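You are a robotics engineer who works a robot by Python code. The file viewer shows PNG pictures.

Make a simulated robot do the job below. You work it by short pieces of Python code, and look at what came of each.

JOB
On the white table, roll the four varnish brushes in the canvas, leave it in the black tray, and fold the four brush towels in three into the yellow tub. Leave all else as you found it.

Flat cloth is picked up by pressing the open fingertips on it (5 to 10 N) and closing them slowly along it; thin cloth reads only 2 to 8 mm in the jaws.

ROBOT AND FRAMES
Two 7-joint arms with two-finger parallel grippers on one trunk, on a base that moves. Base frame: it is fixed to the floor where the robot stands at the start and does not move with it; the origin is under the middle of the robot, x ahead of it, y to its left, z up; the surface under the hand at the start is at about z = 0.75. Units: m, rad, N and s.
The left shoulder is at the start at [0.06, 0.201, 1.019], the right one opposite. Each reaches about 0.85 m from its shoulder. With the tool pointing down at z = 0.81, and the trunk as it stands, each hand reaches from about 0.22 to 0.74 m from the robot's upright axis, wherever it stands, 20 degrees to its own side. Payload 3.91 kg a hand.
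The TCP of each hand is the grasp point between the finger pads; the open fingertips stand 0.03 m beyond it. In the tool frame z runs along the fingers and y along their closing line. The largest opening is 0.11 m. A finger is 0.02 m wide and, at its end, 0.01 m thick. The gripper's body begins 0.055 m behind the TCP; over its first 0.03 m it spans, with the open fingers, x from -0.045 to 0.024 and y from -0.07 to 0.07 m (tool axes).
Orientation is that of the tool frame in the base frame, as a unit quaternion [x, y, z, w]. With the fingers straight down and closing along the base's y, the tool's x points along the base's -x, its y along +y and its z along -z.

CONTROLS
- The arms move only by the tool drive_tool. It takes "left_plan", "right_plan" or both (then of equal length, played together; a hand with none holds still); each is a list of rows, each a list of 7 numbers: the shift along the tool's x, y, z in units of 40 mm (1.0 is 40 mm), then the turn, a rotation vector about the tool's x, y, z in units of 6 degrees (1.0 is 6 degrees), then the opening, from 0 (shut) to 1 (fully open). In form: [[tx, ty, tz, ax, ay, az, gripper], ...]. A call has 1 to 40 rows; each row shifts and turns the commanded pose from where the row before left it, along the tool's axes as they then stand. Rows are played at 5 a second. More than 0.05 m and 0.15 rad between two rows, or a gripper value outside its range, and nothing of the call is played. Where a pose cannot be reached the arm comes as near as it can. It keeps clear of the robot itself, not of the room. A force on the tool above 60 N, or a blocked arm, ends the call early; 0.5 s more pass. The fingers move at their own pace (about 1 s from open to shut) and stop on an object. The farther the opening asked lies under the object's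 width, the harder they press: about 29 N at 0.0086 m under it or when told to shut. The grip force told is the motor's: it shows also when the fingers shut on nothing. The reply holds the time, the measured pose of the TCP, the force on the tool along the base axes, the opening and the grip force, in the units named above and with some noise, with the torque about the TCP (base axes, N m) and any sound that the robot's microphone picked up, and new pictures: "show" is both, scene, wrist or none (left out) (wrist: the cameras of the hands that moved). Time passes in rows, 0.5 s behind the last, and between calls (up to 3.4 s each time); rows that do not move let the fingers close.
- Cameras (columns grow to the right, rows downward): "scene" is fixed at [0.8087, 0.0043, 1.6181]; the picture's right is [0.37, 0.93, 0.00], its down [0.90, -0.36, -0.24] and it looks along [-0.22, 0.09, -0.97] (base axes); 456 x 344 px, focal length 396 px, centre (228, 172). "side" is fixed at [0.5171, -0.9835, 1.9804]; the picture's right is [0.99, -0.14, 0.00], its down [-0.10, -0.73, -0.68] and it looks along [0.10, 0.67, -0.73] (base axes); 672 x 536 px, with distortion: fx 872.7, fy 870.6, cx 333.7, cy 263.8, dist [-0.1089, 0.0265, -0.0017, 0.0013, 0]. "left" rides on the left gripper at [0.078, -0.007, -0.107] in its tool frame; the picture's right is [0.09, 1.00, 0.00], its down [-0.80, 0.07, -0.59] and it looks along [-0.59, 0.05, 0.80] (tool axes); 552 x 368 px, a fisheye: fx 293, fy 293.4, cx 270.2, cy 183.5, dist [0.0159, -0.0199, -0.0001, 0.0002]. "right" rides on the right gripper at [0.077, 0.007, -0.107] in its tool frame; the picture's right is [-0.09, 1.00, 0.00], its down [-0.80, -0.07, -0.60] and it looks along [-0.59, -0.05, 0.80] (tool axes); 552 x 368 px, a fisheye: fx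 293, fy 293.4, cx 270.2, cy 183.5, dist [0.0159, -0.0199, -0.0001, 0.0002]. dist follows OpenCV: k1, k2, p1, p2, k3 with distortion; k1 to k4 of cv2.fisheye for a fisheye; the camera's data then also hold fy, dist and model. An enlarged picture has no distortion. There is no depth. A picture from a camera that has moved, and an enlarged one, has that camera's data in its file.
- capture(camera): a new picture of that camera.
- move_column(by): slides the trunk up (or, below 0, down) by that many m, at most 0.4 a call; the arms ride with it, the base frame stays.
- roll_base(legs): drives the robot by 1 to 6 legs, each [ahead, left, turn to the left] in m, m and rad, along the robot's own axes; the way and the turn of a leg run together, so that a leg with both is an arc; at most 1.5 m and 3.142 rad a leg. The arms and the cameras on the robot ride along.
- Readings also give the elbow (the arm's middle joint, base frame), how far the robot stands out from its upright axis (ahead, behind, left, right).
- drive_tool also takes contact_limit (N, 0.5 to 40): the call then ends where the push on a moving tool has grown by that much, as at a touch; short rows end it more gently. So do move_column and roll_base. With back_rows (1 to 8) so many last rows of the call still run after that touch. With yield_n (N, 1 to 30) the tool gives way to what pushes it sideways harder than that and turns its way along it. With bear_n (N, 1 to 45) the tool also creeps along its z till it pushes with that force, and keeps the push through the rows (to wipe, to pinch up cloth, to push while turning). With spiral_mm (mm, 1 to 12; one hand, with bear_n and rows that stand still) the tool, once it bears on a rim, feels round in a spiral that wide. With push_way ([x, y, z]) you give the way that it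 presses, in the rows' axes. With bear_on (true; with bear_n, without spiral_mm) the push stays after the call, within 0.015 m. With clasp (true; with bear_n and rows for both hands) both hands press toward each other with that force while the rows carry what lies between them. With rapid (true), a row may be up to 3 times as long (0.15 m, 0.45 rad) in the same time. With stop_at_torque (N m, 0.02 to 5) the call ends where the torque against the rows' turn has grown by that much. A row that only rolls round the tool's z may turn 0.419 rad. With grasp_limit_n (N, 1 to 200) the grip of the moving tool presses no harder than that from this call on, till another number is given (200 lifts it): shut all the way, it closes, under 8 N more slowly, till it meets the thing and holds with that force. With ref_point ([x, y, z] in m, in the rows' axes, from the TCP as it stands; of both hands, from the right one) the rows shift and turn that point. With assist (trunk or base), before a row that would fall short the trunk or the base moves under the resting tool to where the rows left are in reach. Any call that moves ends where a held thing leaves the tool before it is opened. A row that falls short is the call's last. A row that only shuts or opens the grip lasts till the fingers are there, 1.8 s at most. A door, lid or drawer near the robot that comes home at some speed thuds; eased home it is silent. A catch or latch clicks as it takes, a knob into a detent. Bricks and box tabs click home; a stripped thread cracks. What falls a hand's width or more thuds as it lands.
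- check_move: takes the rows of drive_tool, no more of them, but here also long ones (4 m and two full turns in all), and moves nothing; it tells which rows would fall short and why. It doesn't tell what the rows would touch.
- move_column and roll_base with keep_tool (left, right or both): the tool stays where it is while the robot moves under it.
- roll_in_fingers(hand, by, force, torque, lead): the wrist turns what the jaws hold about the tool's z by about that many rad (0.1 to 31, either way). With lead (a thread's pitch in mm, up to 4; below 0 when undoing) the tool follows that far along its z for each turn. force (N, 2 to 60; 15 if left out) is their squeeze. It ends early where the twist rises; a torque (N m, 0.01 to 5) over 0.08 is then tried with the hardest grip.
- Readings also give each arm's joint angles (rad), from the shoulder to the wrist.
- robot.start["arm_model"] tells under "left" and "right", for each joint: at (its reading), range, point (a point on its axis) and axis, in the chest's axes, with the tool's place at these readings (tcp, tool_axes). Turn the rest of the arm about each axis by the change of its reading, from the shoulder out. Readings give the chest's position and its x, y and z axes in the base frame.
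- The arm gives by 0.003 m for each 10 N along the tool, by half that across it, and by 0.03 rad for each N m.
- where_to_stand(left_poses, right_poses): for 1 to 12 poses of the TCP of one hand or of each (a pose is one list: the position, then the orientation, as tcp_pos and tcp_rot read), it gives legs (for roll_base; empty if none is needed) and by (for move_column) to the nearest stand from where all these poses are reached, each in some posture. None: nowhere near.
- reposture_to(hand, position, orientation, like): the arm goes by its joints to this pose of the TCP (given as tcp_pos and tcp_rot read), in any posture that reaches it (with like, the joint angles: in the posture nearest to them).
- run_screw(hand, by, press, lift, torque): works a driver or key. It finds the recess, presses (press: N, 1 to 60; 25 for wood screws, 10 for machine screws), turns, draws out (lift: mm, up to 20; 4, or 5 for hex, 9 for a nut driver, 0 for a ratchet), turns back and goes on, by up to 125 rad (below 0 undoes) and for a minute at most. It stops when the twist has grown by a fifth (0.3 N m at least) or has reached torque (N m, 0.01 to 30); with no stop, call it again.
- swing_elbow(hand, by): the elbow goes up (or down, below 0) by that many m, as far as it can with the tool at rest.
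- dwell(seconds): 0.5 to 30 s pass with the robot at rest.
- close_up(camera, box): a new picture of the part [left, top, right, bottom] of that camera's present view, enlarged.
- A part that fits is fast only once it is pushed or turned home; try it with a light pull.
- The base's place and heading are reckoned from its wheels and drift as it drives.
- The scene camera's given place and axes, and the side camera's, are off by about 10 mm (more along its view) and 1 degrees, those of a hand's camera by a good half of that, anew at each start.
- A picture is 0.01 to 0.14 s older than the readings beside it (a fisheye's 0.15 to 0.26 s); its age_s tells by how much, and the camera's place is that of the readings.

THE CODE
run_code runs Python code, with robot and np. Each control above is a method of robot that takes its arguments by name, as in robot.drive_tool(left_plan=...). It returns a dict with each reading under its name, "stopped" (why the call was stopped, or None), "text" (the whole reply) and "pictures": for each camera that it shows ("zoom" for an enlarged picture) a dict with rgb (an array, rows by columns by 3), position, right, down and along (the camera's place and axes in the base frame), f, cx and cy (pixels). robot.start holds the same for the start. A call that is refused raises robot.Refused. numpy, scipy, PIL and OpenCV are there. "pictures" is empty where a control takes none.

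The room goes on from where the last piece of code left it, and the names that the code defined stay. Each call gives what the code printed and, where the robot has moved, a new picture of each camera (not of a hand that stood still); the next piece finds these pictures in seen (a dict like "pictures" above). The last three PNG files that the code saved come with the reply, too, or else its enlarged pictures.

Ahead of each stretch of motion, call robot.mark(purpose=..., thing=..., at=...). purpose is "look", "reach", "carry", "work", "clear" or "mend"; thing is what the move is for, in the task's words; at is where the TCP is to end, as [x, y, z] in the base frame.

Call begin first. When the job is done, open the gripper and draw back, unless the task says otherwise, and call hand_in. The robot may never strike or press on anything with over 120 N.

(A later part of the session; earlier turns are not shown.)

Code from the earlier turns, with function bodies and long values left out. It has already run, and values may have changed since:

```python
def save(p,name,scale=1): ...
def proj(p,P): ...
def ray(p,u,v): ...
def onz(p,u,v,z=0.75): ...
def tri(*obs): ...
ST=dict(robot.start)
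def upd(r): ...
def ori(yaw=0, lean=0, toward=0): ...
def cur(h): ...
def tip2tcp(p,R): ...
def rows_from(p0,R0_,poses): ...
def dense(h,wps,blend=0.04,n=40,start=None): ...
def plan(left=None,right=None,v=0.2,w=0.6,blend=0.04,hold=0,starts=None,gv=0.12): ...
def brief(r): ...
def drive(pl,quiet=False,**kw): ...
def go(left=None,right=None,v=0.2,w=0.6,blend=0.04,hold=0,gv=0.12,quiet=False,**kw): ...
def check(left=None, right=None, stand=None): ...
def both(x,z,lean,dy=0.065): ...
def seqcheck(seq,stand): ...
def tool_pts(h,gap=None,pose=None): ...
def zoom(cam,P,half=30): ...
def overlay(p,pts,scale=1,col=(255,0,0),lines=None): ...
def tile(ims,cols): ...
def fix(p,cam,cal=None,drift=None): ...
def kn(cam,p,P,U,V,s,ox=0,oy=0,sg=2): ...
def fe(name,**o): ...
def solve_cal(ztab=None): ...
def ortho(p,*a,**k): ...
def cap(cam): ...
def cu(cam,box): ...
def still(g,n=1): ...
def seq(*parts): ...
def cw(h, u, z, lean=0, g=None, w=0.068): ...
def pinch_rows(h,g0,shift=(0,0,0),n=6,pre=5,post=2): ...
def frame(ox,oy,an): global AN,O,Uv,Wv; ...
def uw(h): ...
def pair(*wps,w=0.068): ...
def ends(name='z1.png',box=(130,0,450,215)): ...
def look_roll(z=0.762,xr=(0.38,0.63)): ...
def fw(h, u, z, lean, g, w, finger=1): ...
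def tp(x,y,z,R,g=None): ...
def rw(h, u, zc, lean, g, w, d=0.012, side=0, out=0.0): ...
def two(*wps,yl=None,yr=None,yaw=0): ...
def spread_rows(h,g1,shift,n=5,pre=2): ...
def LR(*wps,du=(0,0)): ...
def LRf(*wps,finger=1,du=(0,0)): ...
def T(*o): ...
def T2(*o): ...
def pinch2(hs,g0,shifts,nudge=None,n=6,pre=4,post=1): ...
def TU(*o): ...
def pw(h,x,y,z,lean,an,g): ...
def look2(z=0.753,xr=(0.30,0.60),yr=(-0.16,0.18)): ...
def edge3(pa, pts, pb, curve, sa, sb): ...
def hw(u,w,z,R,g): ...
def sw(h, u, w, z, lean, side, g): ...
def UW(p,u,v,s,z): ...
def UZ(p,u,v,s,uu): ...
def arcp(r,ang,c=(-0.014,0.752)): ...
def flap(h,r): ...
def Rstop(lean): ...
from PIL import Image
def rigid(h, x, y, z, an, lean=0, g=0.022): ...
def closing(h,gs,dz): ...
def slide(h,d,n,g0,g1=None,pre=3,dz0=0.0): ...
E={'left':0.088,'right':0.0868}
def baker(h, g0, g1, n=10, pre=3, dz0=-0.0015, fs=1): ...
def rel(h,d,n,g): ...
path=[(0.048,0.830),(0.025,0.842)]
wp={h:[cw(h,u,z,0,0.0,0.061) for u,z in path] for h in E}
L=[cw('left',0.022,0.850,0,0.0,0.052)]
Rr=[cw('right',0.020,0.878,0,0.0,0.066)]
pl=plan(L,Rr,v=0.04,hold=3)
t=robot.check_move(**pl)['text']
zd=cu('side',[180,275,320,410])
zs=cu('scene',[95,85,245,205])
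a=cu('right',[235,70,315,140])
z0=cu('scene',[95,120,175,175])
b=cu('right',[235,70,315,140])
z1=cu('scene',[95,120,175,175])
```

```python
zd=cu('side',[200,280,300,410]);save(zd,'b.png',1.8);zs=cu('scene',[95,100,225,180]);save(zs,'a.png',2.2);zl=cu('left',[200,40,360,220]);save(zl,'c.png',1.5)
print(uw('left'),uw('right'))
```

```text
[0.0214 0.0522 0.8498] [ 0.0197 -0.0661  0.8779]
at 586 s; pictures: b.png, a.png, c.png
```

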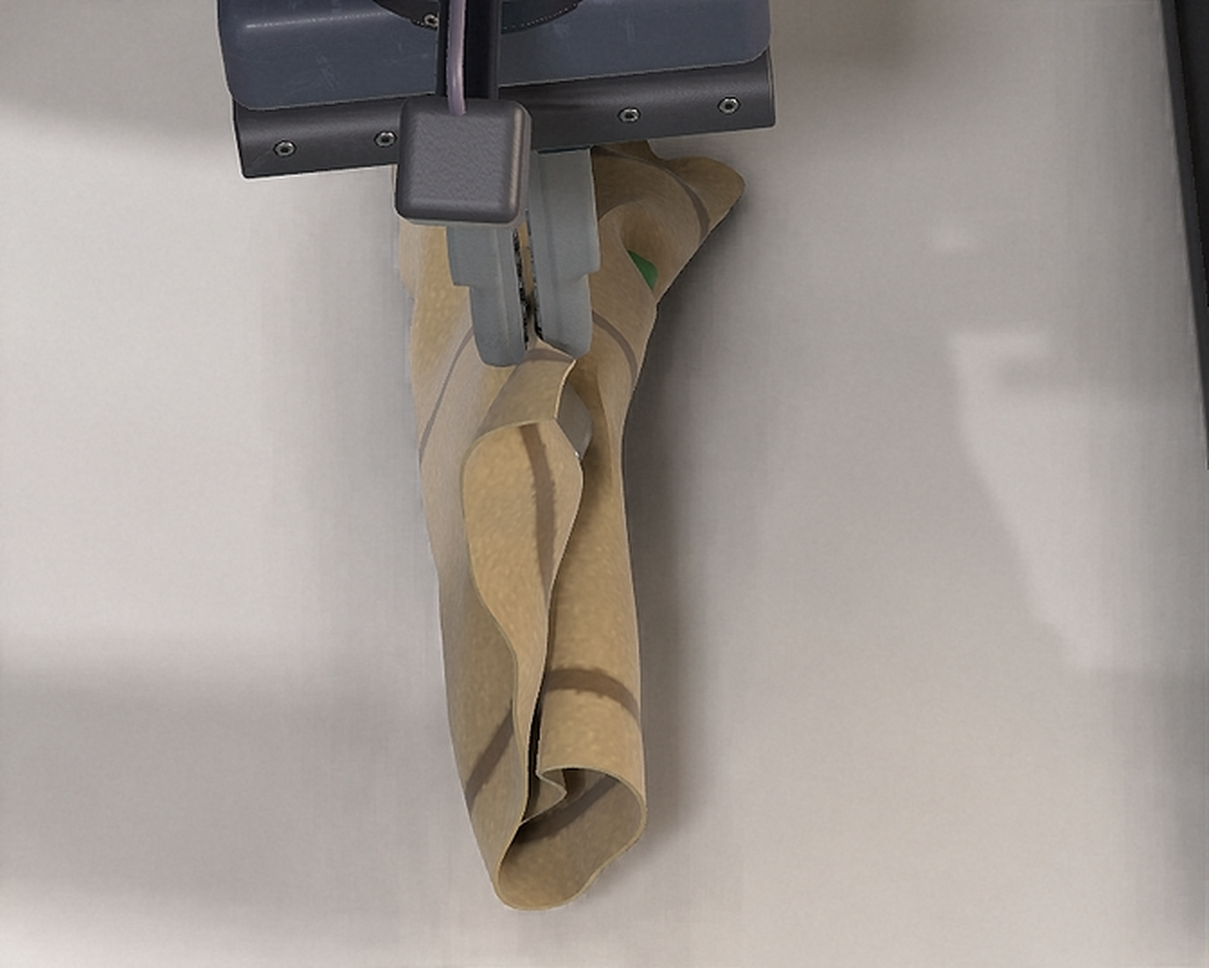

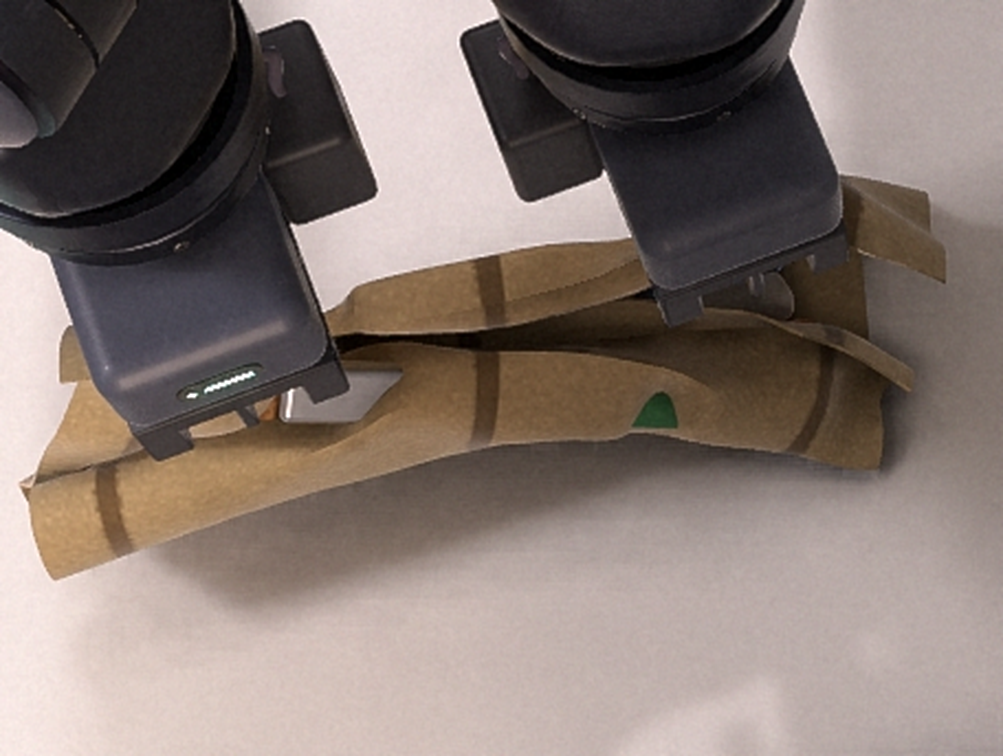

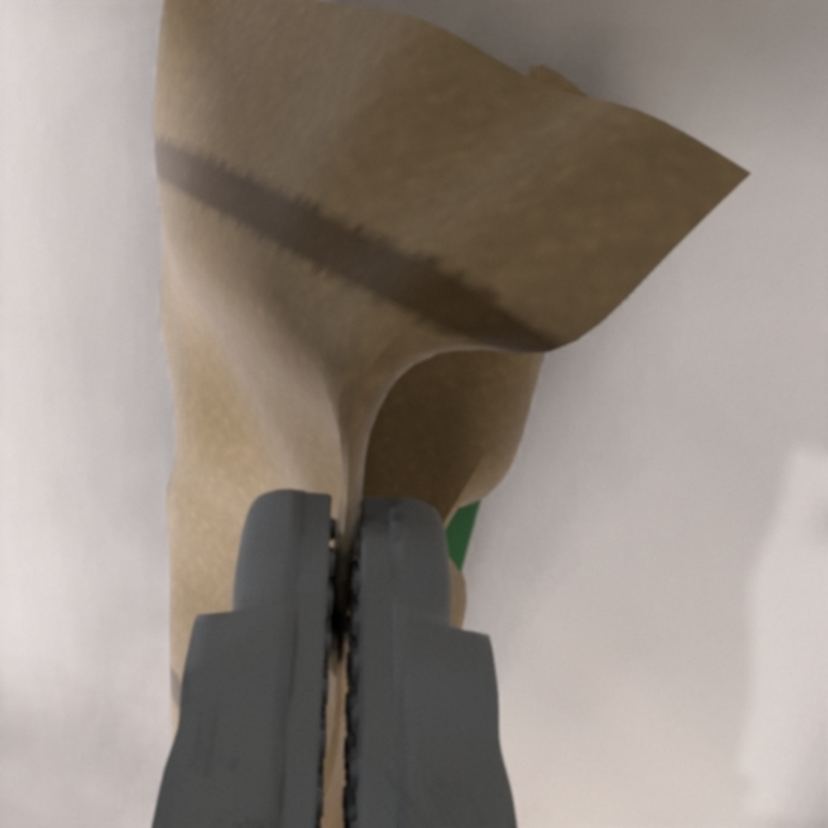

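```python
print('green spot',TU((zd,645,272,1.8),(zs,657,415,2.2),(zl,462,530,1.5)))
print('ferrule corner',TU((zd,578,458,1.8),(zs,283,418,2.2)))
print('left far corner',TU((zd,742,185,1.8),(zs,880,467,2.2)))
print('right end far',TU((zd,643,805,1.8),(zs,50,572,2.2)))
print('right end bottom',UW(zd,530,908,1.8,0.77),UW(zd,530,908,1.8,0.76))
print('grey end',UW(zs,785,295,2.2,0.77))
```

```text
green spot (array([0.0452, 0.0231, 0.7877]), [0.6, 0.9, 2.0])
ferrule corner (array([ 0.0263, -0.0708,  0.837 ]), [0.5, 0.4])
left far corner (array([0.0711, 0.0795, 0.7502]), [0.4, 0.3])
right end far (array([ 0.0335, -0.1466,  0.8085]), [0.3, 0.2])
right end bottom [ 0.0061 -0.1439  0.77  ] [ 0.0057 -0.137   0.76  ]
grey end [0.0173 0.0711 0.77  ]
at 586 s; pictures: none, as the robot has not moved
```

```python
L=[sw('left',0.041,0.034,0.805,0,20,0.0)];Rr=[sw('right',0.028,-0.066,0.852,0,4,0.0)]
pl=plan(L,Rr,v=0.05,w=0.4)
t=robot.check_move(**pl)['text'];assert 'every row' in t.lower(),t
robot.mark(purpose='mend',thing='green brush',at=[float(x) for x in L[-1][0]])
r=drive(pl);print(uw('left'),uw('right'))
zd=cu('side',[200,280,300,410]);save(zd,'b.png',1.8);zs=cu('scene',[95,100,225,180]);save(zs,'a.png',2.2);zl=cu('left',[200,40,360,220]);save(zl,'c.png',1.5)
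```

```text
t=588.6 stopped=None
 left p=[0.511, 0.0409, 0.8333] F=[0.1, 0.2, 0.2] gap=0.0024 gf=19.4 j=[-0.48, 0.81, -0.35, 1.82, 0.44, 0.6, -1.71]
 right p=[0.4985, -0.0709, 0.882] F=[0.0, -0.4, -0.3] gap=0.0024 gf=29.8 j=[-0.29, 0.65, 0.07, 1.82, -0.44, 0.82, -0.9]
 base [0.0583, 0.0003, -0.002] chest z 1.020
 left joints allow a turn about the tool's z of: [2.443, -5.236] | right joints allow a turn about the tool's z of: [5.061, -2.443]
[0.041  0.0337 0.8051] [ 0.0285 -0.066   0.8521]
at 590 s; pictures: scene, right, left, side, b.png, a.png, c.png
```

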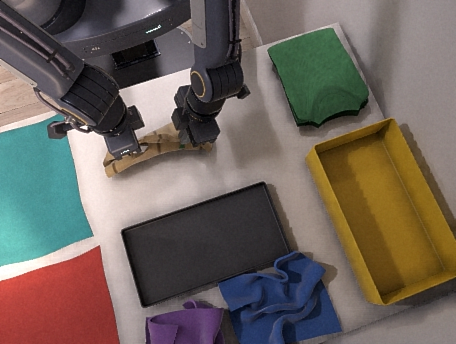

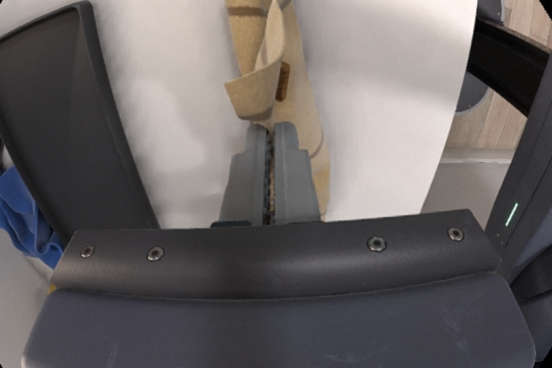

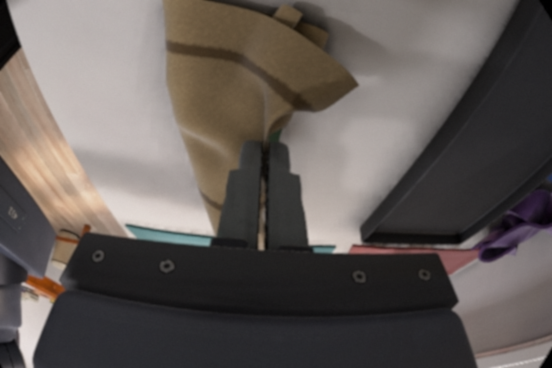

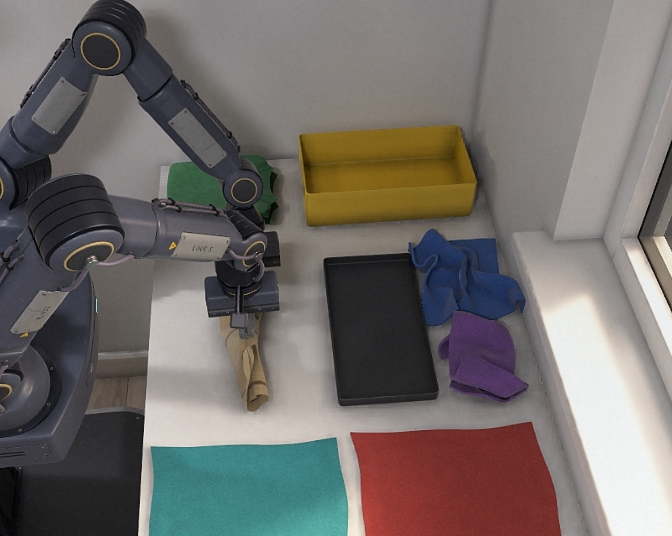

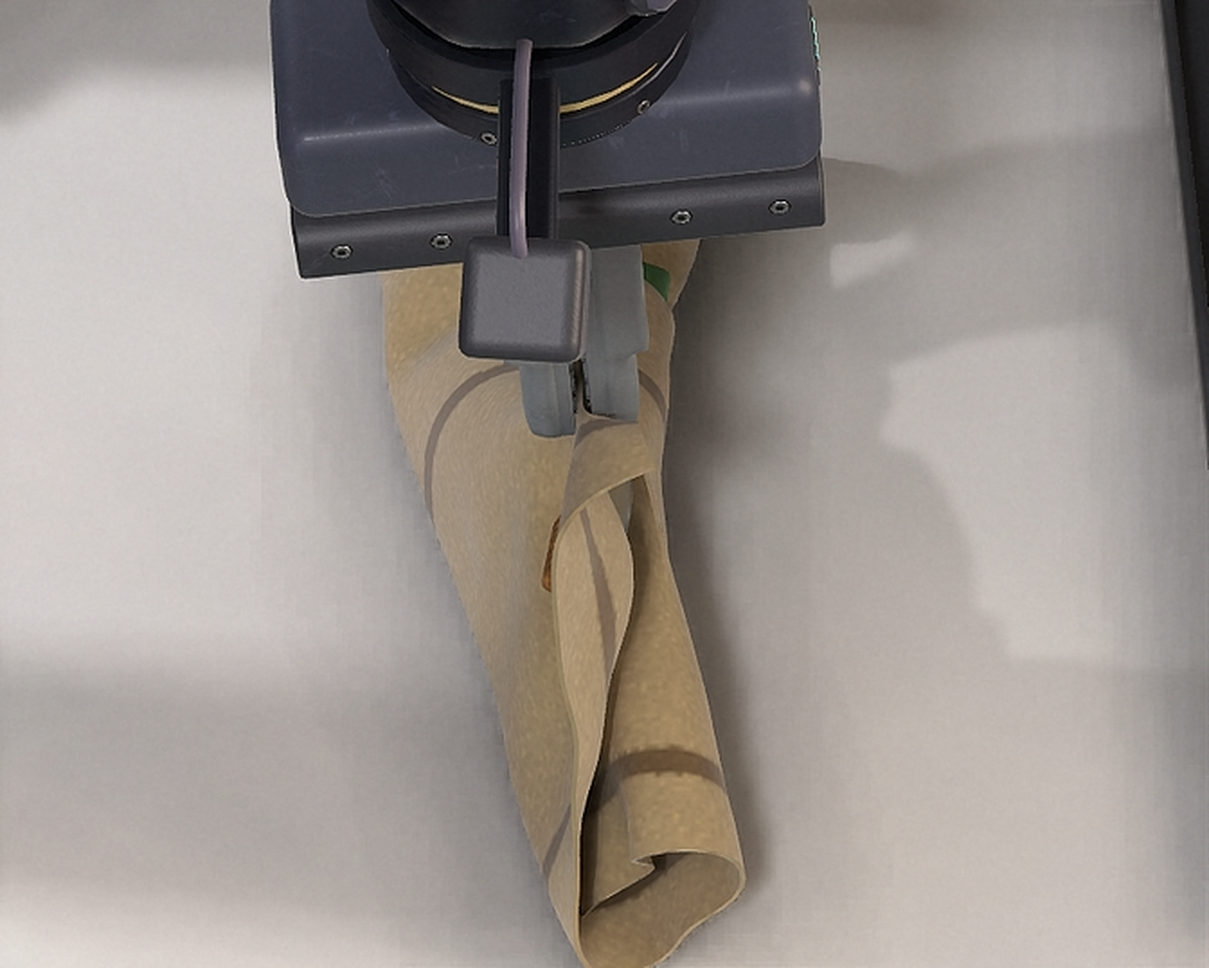

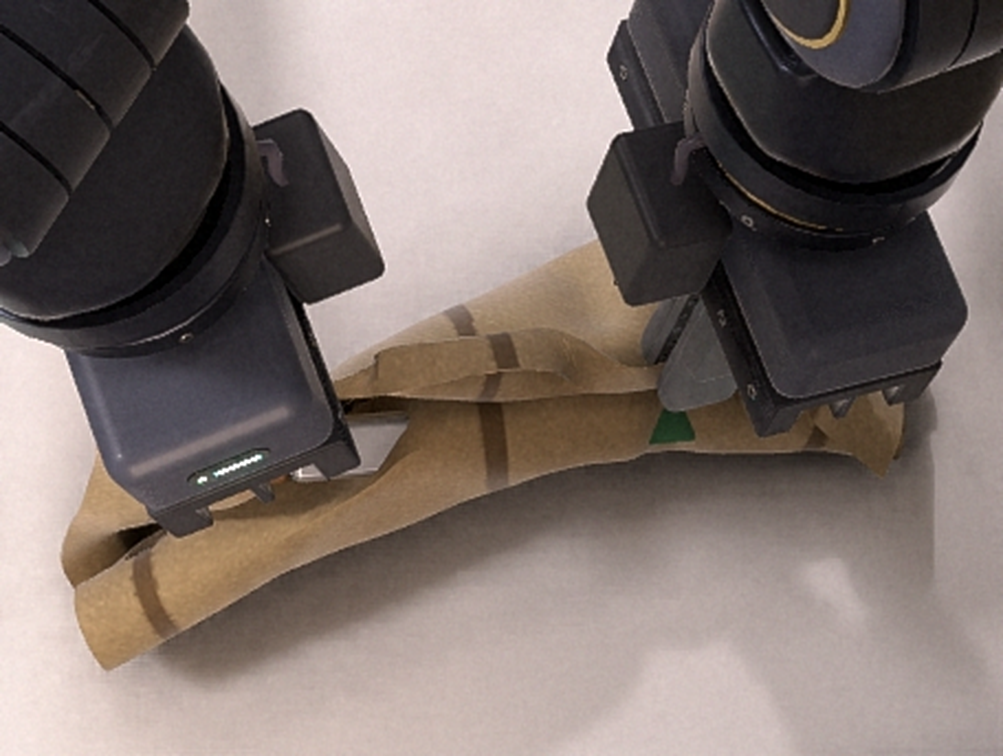

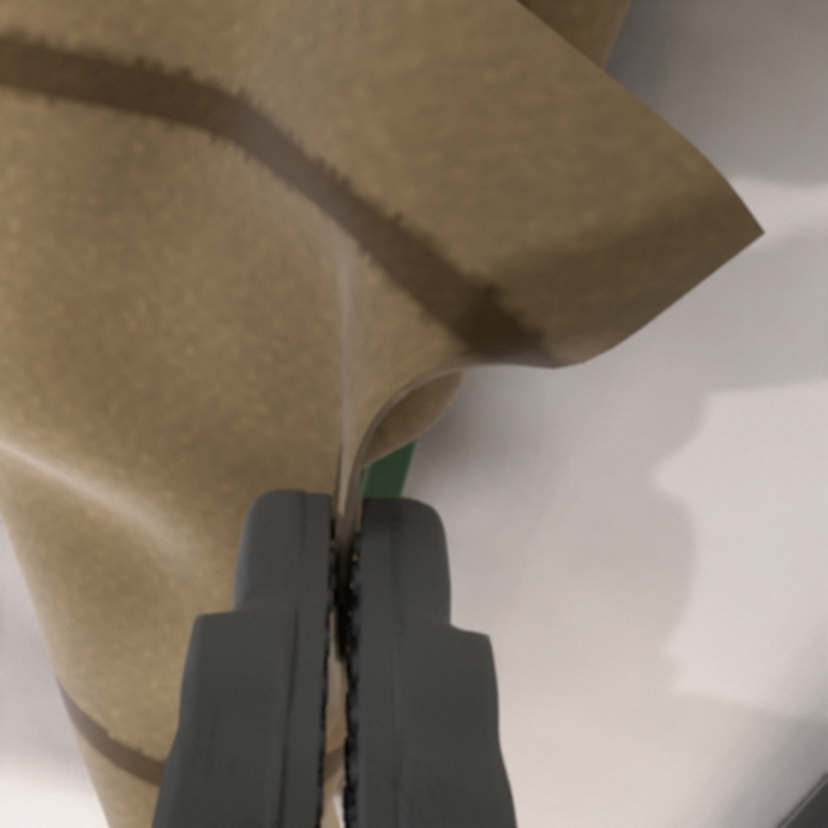

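```python
L=[sw('left',0.041,0.024,0.769,0,20,0.0)]
pl=plan(L,None,v=0.02)
robot.mark(purpose='mend',thing='green brush',at=[float(x) for x in L[-1][0]])
r=drive(pl,contact_limit=7);print(uw('left'),uw('right'),ST['right_contact_force'])
zd=cu('side',[200,285,300,415]);save(zd,'b.png',1.8);zs=cu('scene',[95,105,225,185]);save(zs,'a.png',2.2);ends(box=(110,20,430,250))
```

```text
t=592.1 stopped=stopped in row 9 (left hand): the force on the tool changed by as much as was asked; the commanded pose now lies on the row's line, as far along as the tool got
 left p=[0.5113, 0.0347, 0.8112] F=[0.3, 0.8, 0.9] gap=0.0024 gf=18.7 j=[-0.45, 0.86, -0.3, 1.81, 0.46, 0.54, -1.73]
 right p=[0.4984, -0.0712, 0.8818] F=[0.2, -0.2, -0.4] gap=0.0024 gf=29.2 j=[-0.29, 0.65, 0.07, 1.82, -0.44, 0.81, -0.9]
 base [0.0583, 0.0003, -0.002] chest z 1.020
 left joints allow a turn about the tool's z of: [2.443, -5.236] | stopped in row 9 (left hand): the force on the tool changed by as much as was asked; the commanded pose now lies on the row's line, as far along as the tool got
[0.0413 0.0275 0.783 ] [ 0.0284 -0.0663  0.8519] [0.2, -0.2, -0.4]
at 593 s; pictures: scene, left, side, b.png, a.png, z1.png
```

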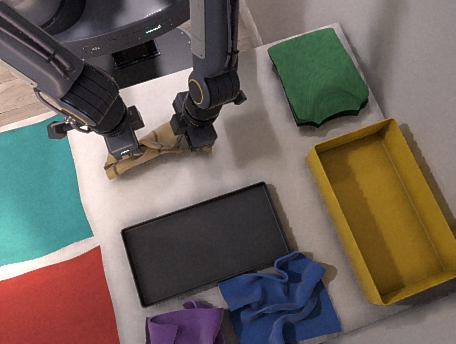

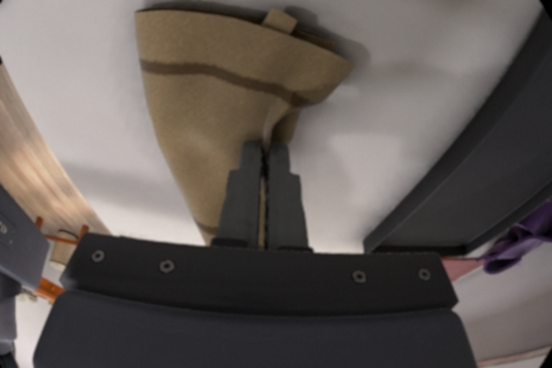

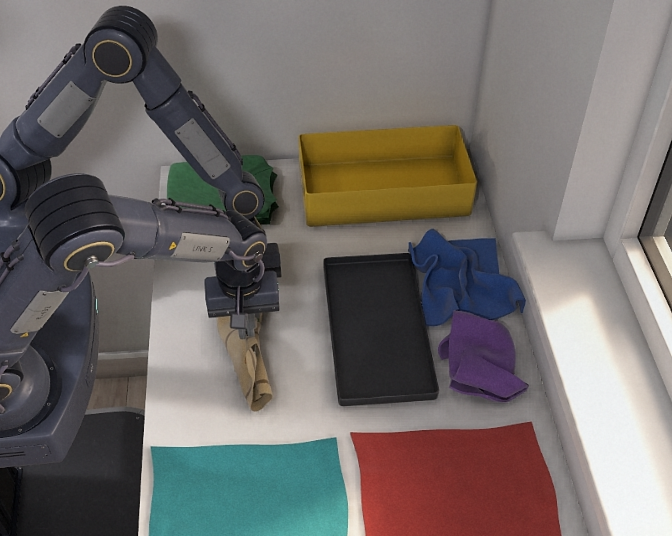

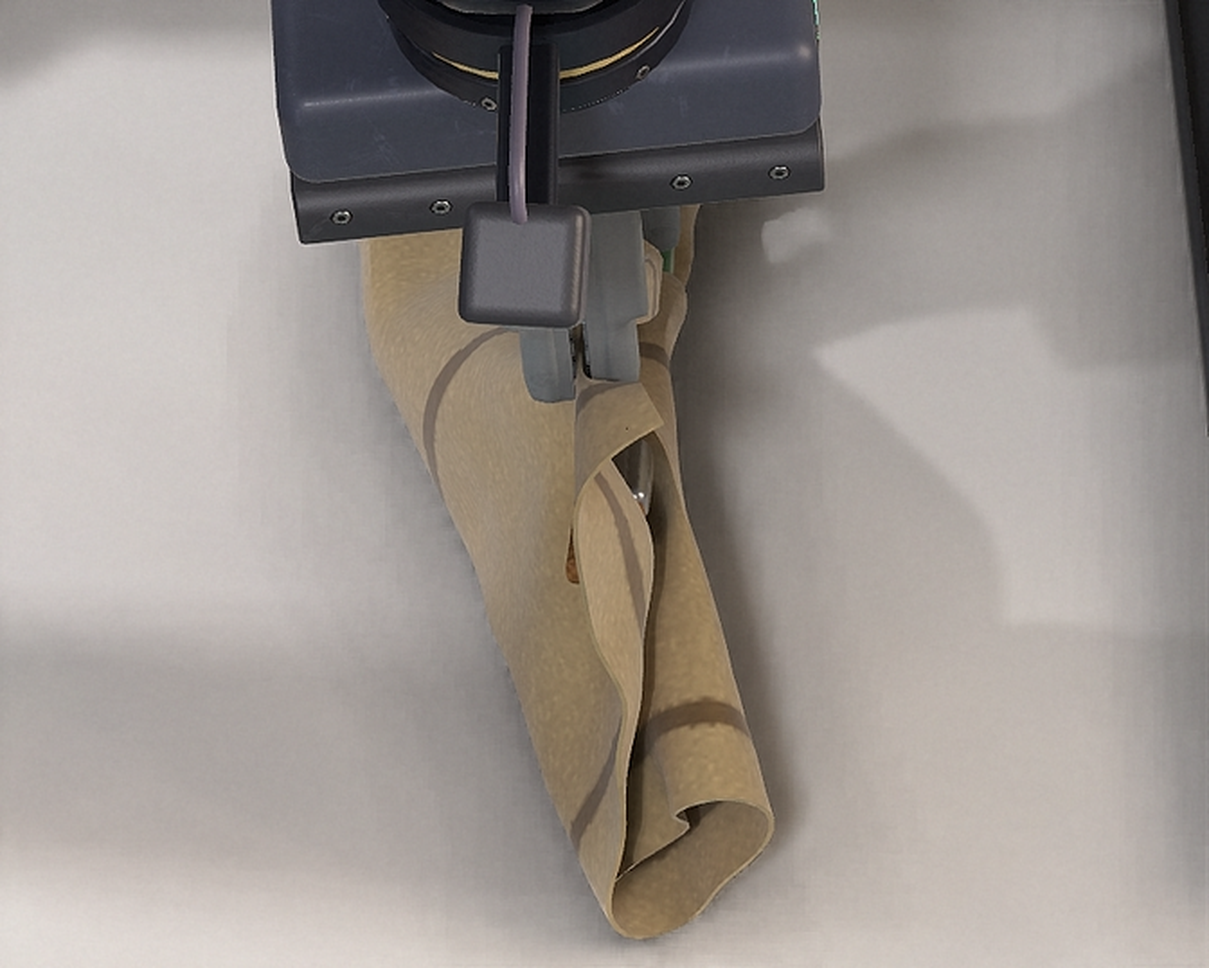

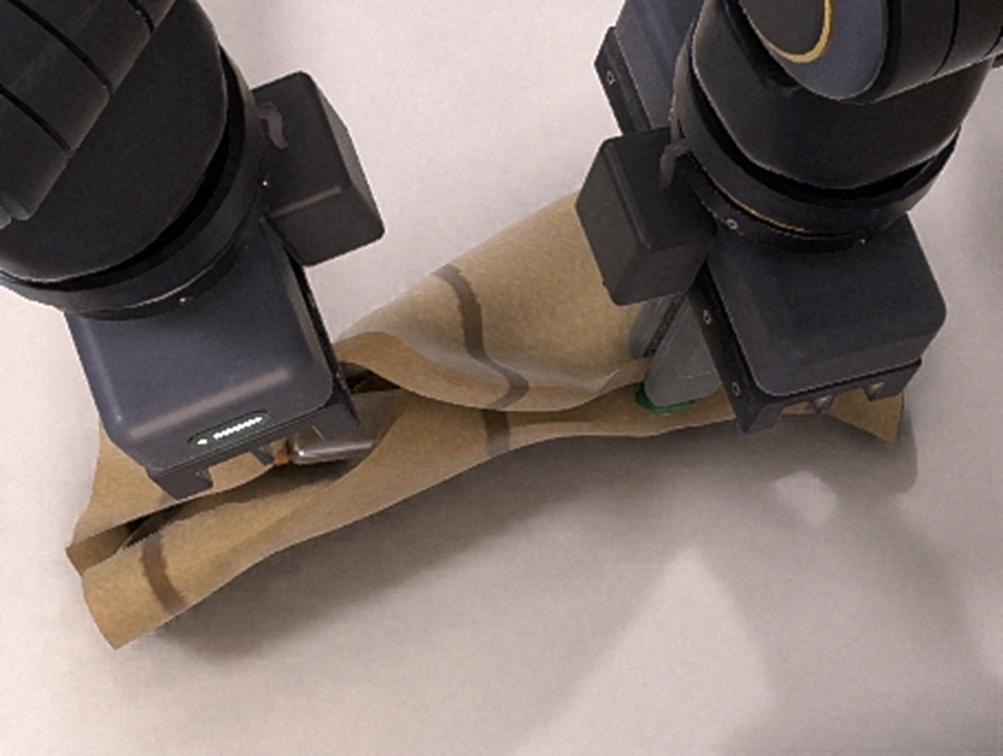

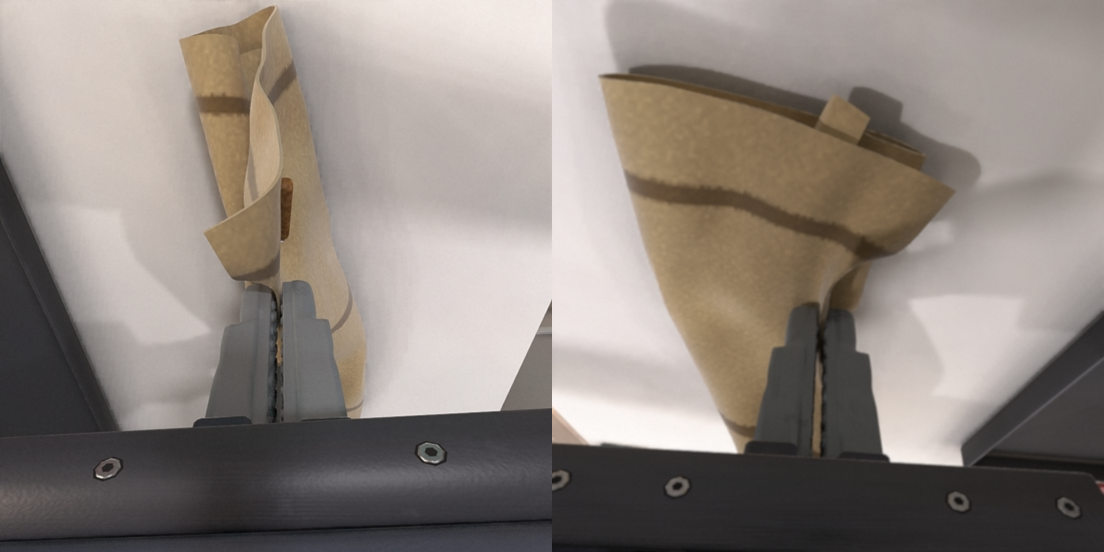

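```python
L=[sw('left',0.046,0.030,0.800,0,12,0.0),sw('left',0.064,0.030,0.790,0,5,0.0),sw('left',0.074,0.030,0.772,0,2,0.0)]
Rr=[sw('right',0.042,-0.076,0.835,0,3,0.0),sw('right',0.066,-0.086,0.805,0,2,0.0),sw('right',0.080,-0.090,0.776,0,2,0.0)]
pl=plan(L,Rr,v=0.05,w=0.4,blend=0.012)
t=robot.check_move(**pl)['text'];assert 'every row' in t.lower(),t
robot.mark(purpose='work',thing='canvas',at=[float(x) for x in L[-1][0]])
r=drive(pl);print(uw('left'),uw('right'))
zd=cu('side',[190,290,330,425]);save(zd,'b.png',1.6);look2(0.762,(0.42,0.64),(-0.2,0.16))
```

```text
t=595.4 stopped=None
 left p=[0.544, 0.0286, 0.8019] F=[0.3, -0.2, 0.7] gap=0.0024 gf=18.8 j=[-0.72, 1.05, -0.55, 1.6, 0.28, 0.7, -1.4]
 right p=[0.5501, -0.0948, 0.8057] F=[0.0, 0.2, 0.2] gap=0.0024 gf=28.8 j=[-0.2, 0.88, 0.02, 1.66, -0.5, 0.73, -0.97]
 base [0.0583, 0.0003, -0.002] chest z 1.020
 left joints allow a turn about the tool's z of: [2.443, -4.887] | right joints allow a turn about the tool's z of: [2.618, -2.443]
[0.0741 0.0305 0.7719] [ 0.0801 -0.0908  0.7757]
at 595 s; pictures: scene, right, left, side, b.png, o1.png, z1.png
```

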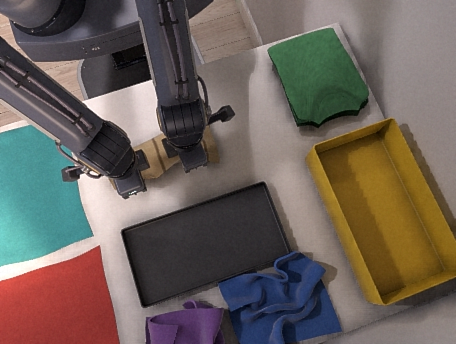

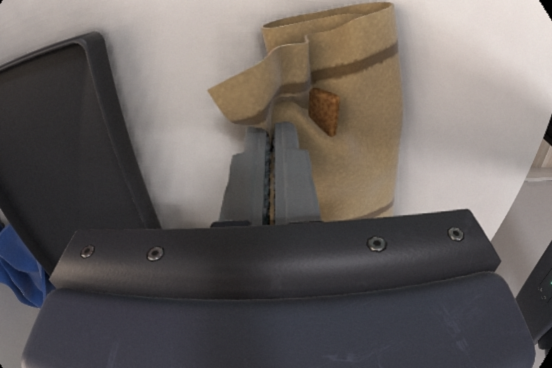

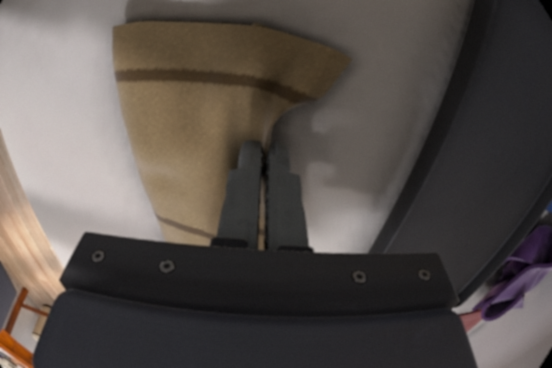

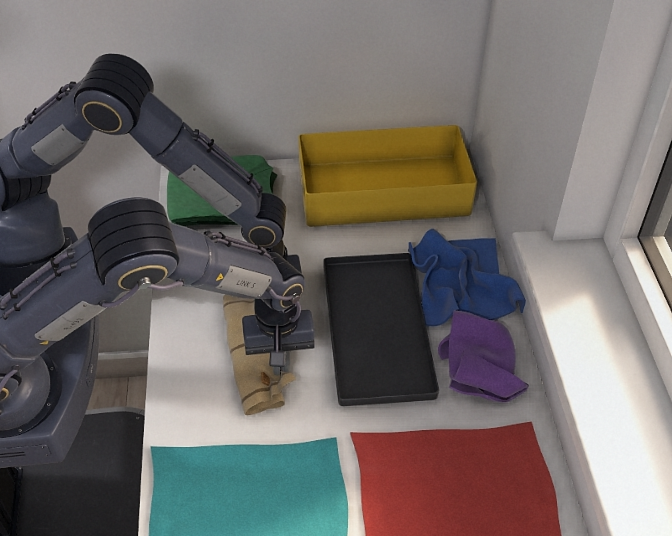

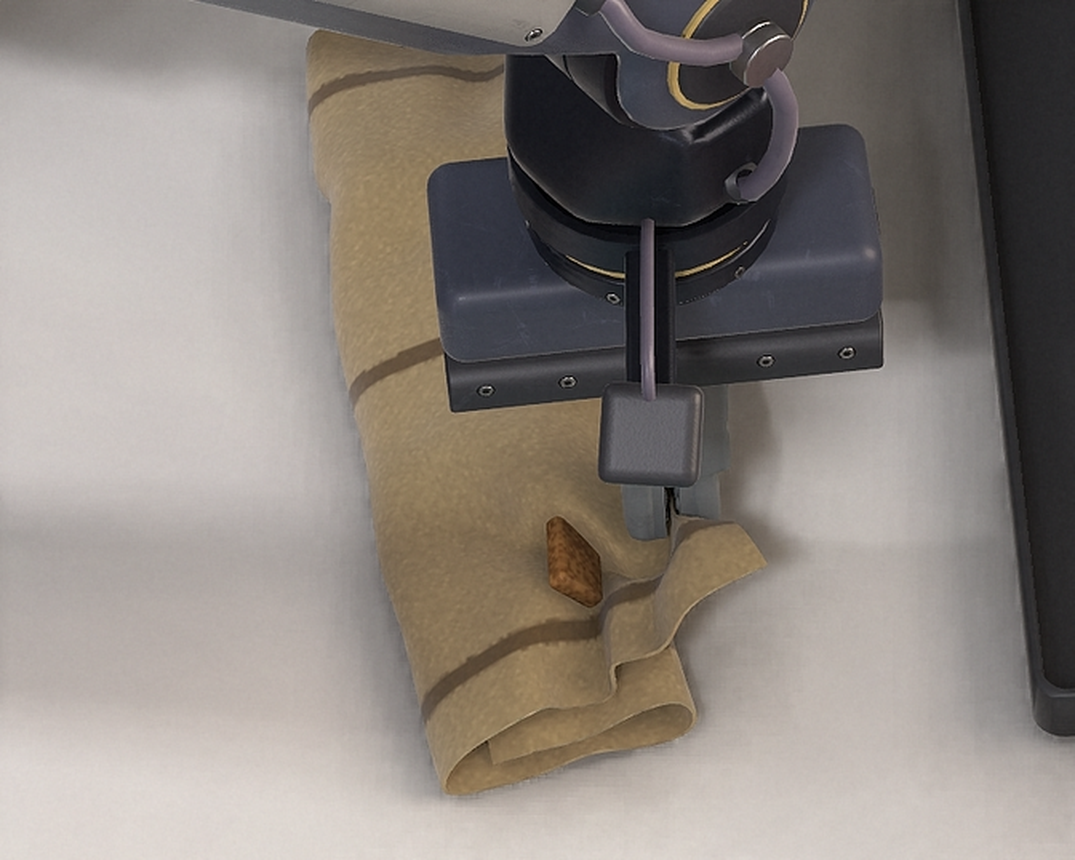

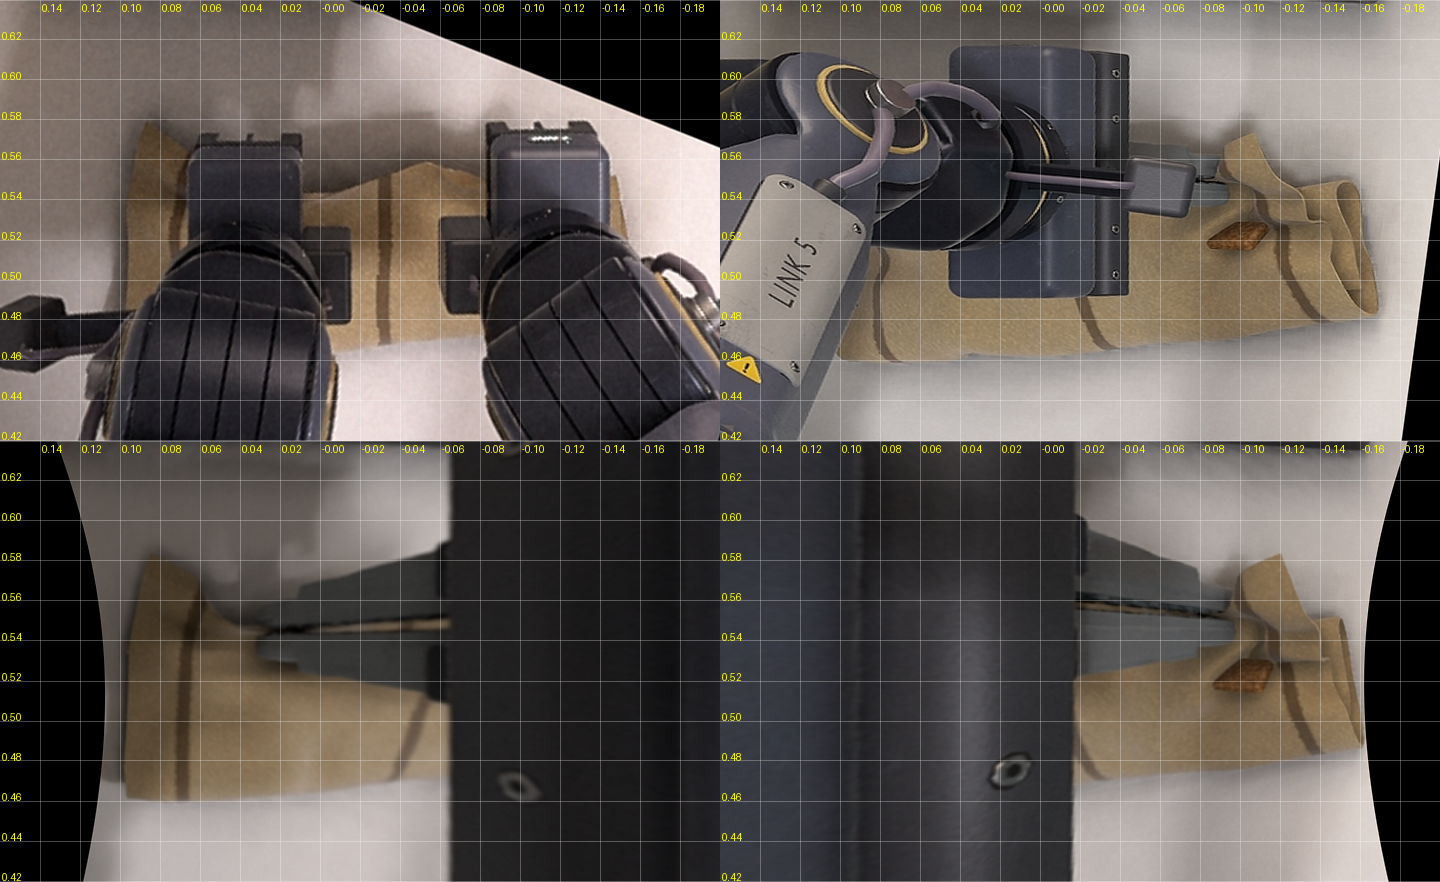

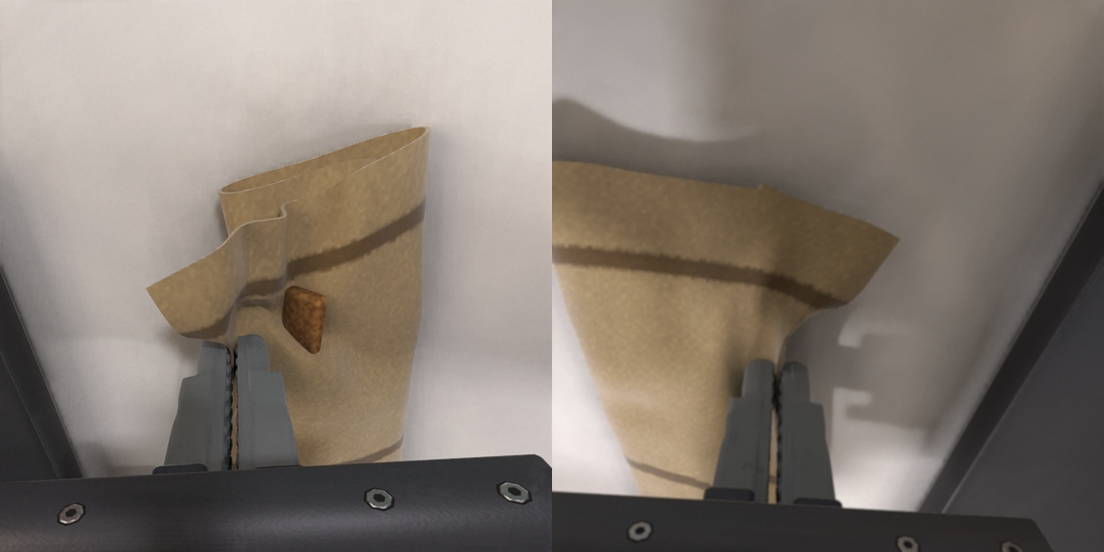

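```python
L=[sw('left',0.079,0.030,0.758,0,1,0.0),sw('left',0.080,0.030,0.758,0,1,0.022),sw('left',0.080,0.034,0.795,0,1,0.022),sw('left',0.028,0.090,0.80,0,4,0.026)]
Rr=[sw('right',0.092,-0.090,0.759,0,1,0.0),sw('right',0.093,-0.090,0.759,0,1,0.022),sw('right',0.093,-0.090,0.80,0,1,0.022),sw('right',0.055,-0.100,0.815,0,0,0.03)]
pl=plan(L,Rr,v=[0.05,0.05,0.1,0.12],w=0.5,blend=0.004,gv=0.05)
t=robot.check_move(**pl)['text'];assert 'every row' in t.lower(),t
robot.mark(purpose='mend',thing='green brush',at=[float(x) for x in Rr[-1][0]])
r=drive(pl);print(uw('left'),uw('right'))
zd=cu('side',[220,340,310,425]);save(zd,'b.png',1.6);zr=cu('right',[200,60,360,230]);zl=cu('left',[150,60,380,250])
tile([Image.fromarray(zr['rgb']),Image.fromarray(zl['rgb'])],2).resize((1656,828)).save('c.png');zs=cu('scene',[95,115,235,205]);save(zs,'a.png',2.2)
```

```text
t=598.4 stopped=None
 left p=[0.4979, 0.089, 0.83] F=[0.3, 0.0, 0.3] gap=0.0254 gf=0.0 j=[-0.69, 0.84, -0.58, 1.86, 0.26, 0.63, -1.52]
 right p=[0.5253, -0.1023, 0.8446] F=[0.2, -0.1, -0.1] gap=0.0304 gf=0.0 j=[-0.24, 0.76, 0.01, 1.75, -0.5, 0.79, -0.93]
 base [0.0583, 0.0003, -0.002] chest z 1.020
 left joints allow a turn about the tool's z of: [2.443, -5.236] | right joints allow a turn about the tool's z of: [5.236, -2.443]
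[0.0278 0.09   0.8001] [ 0.0553 -0.0994  0.8146]
at 598 s; pictures: scene, right, left, side, b.png, c.png, a.png
```

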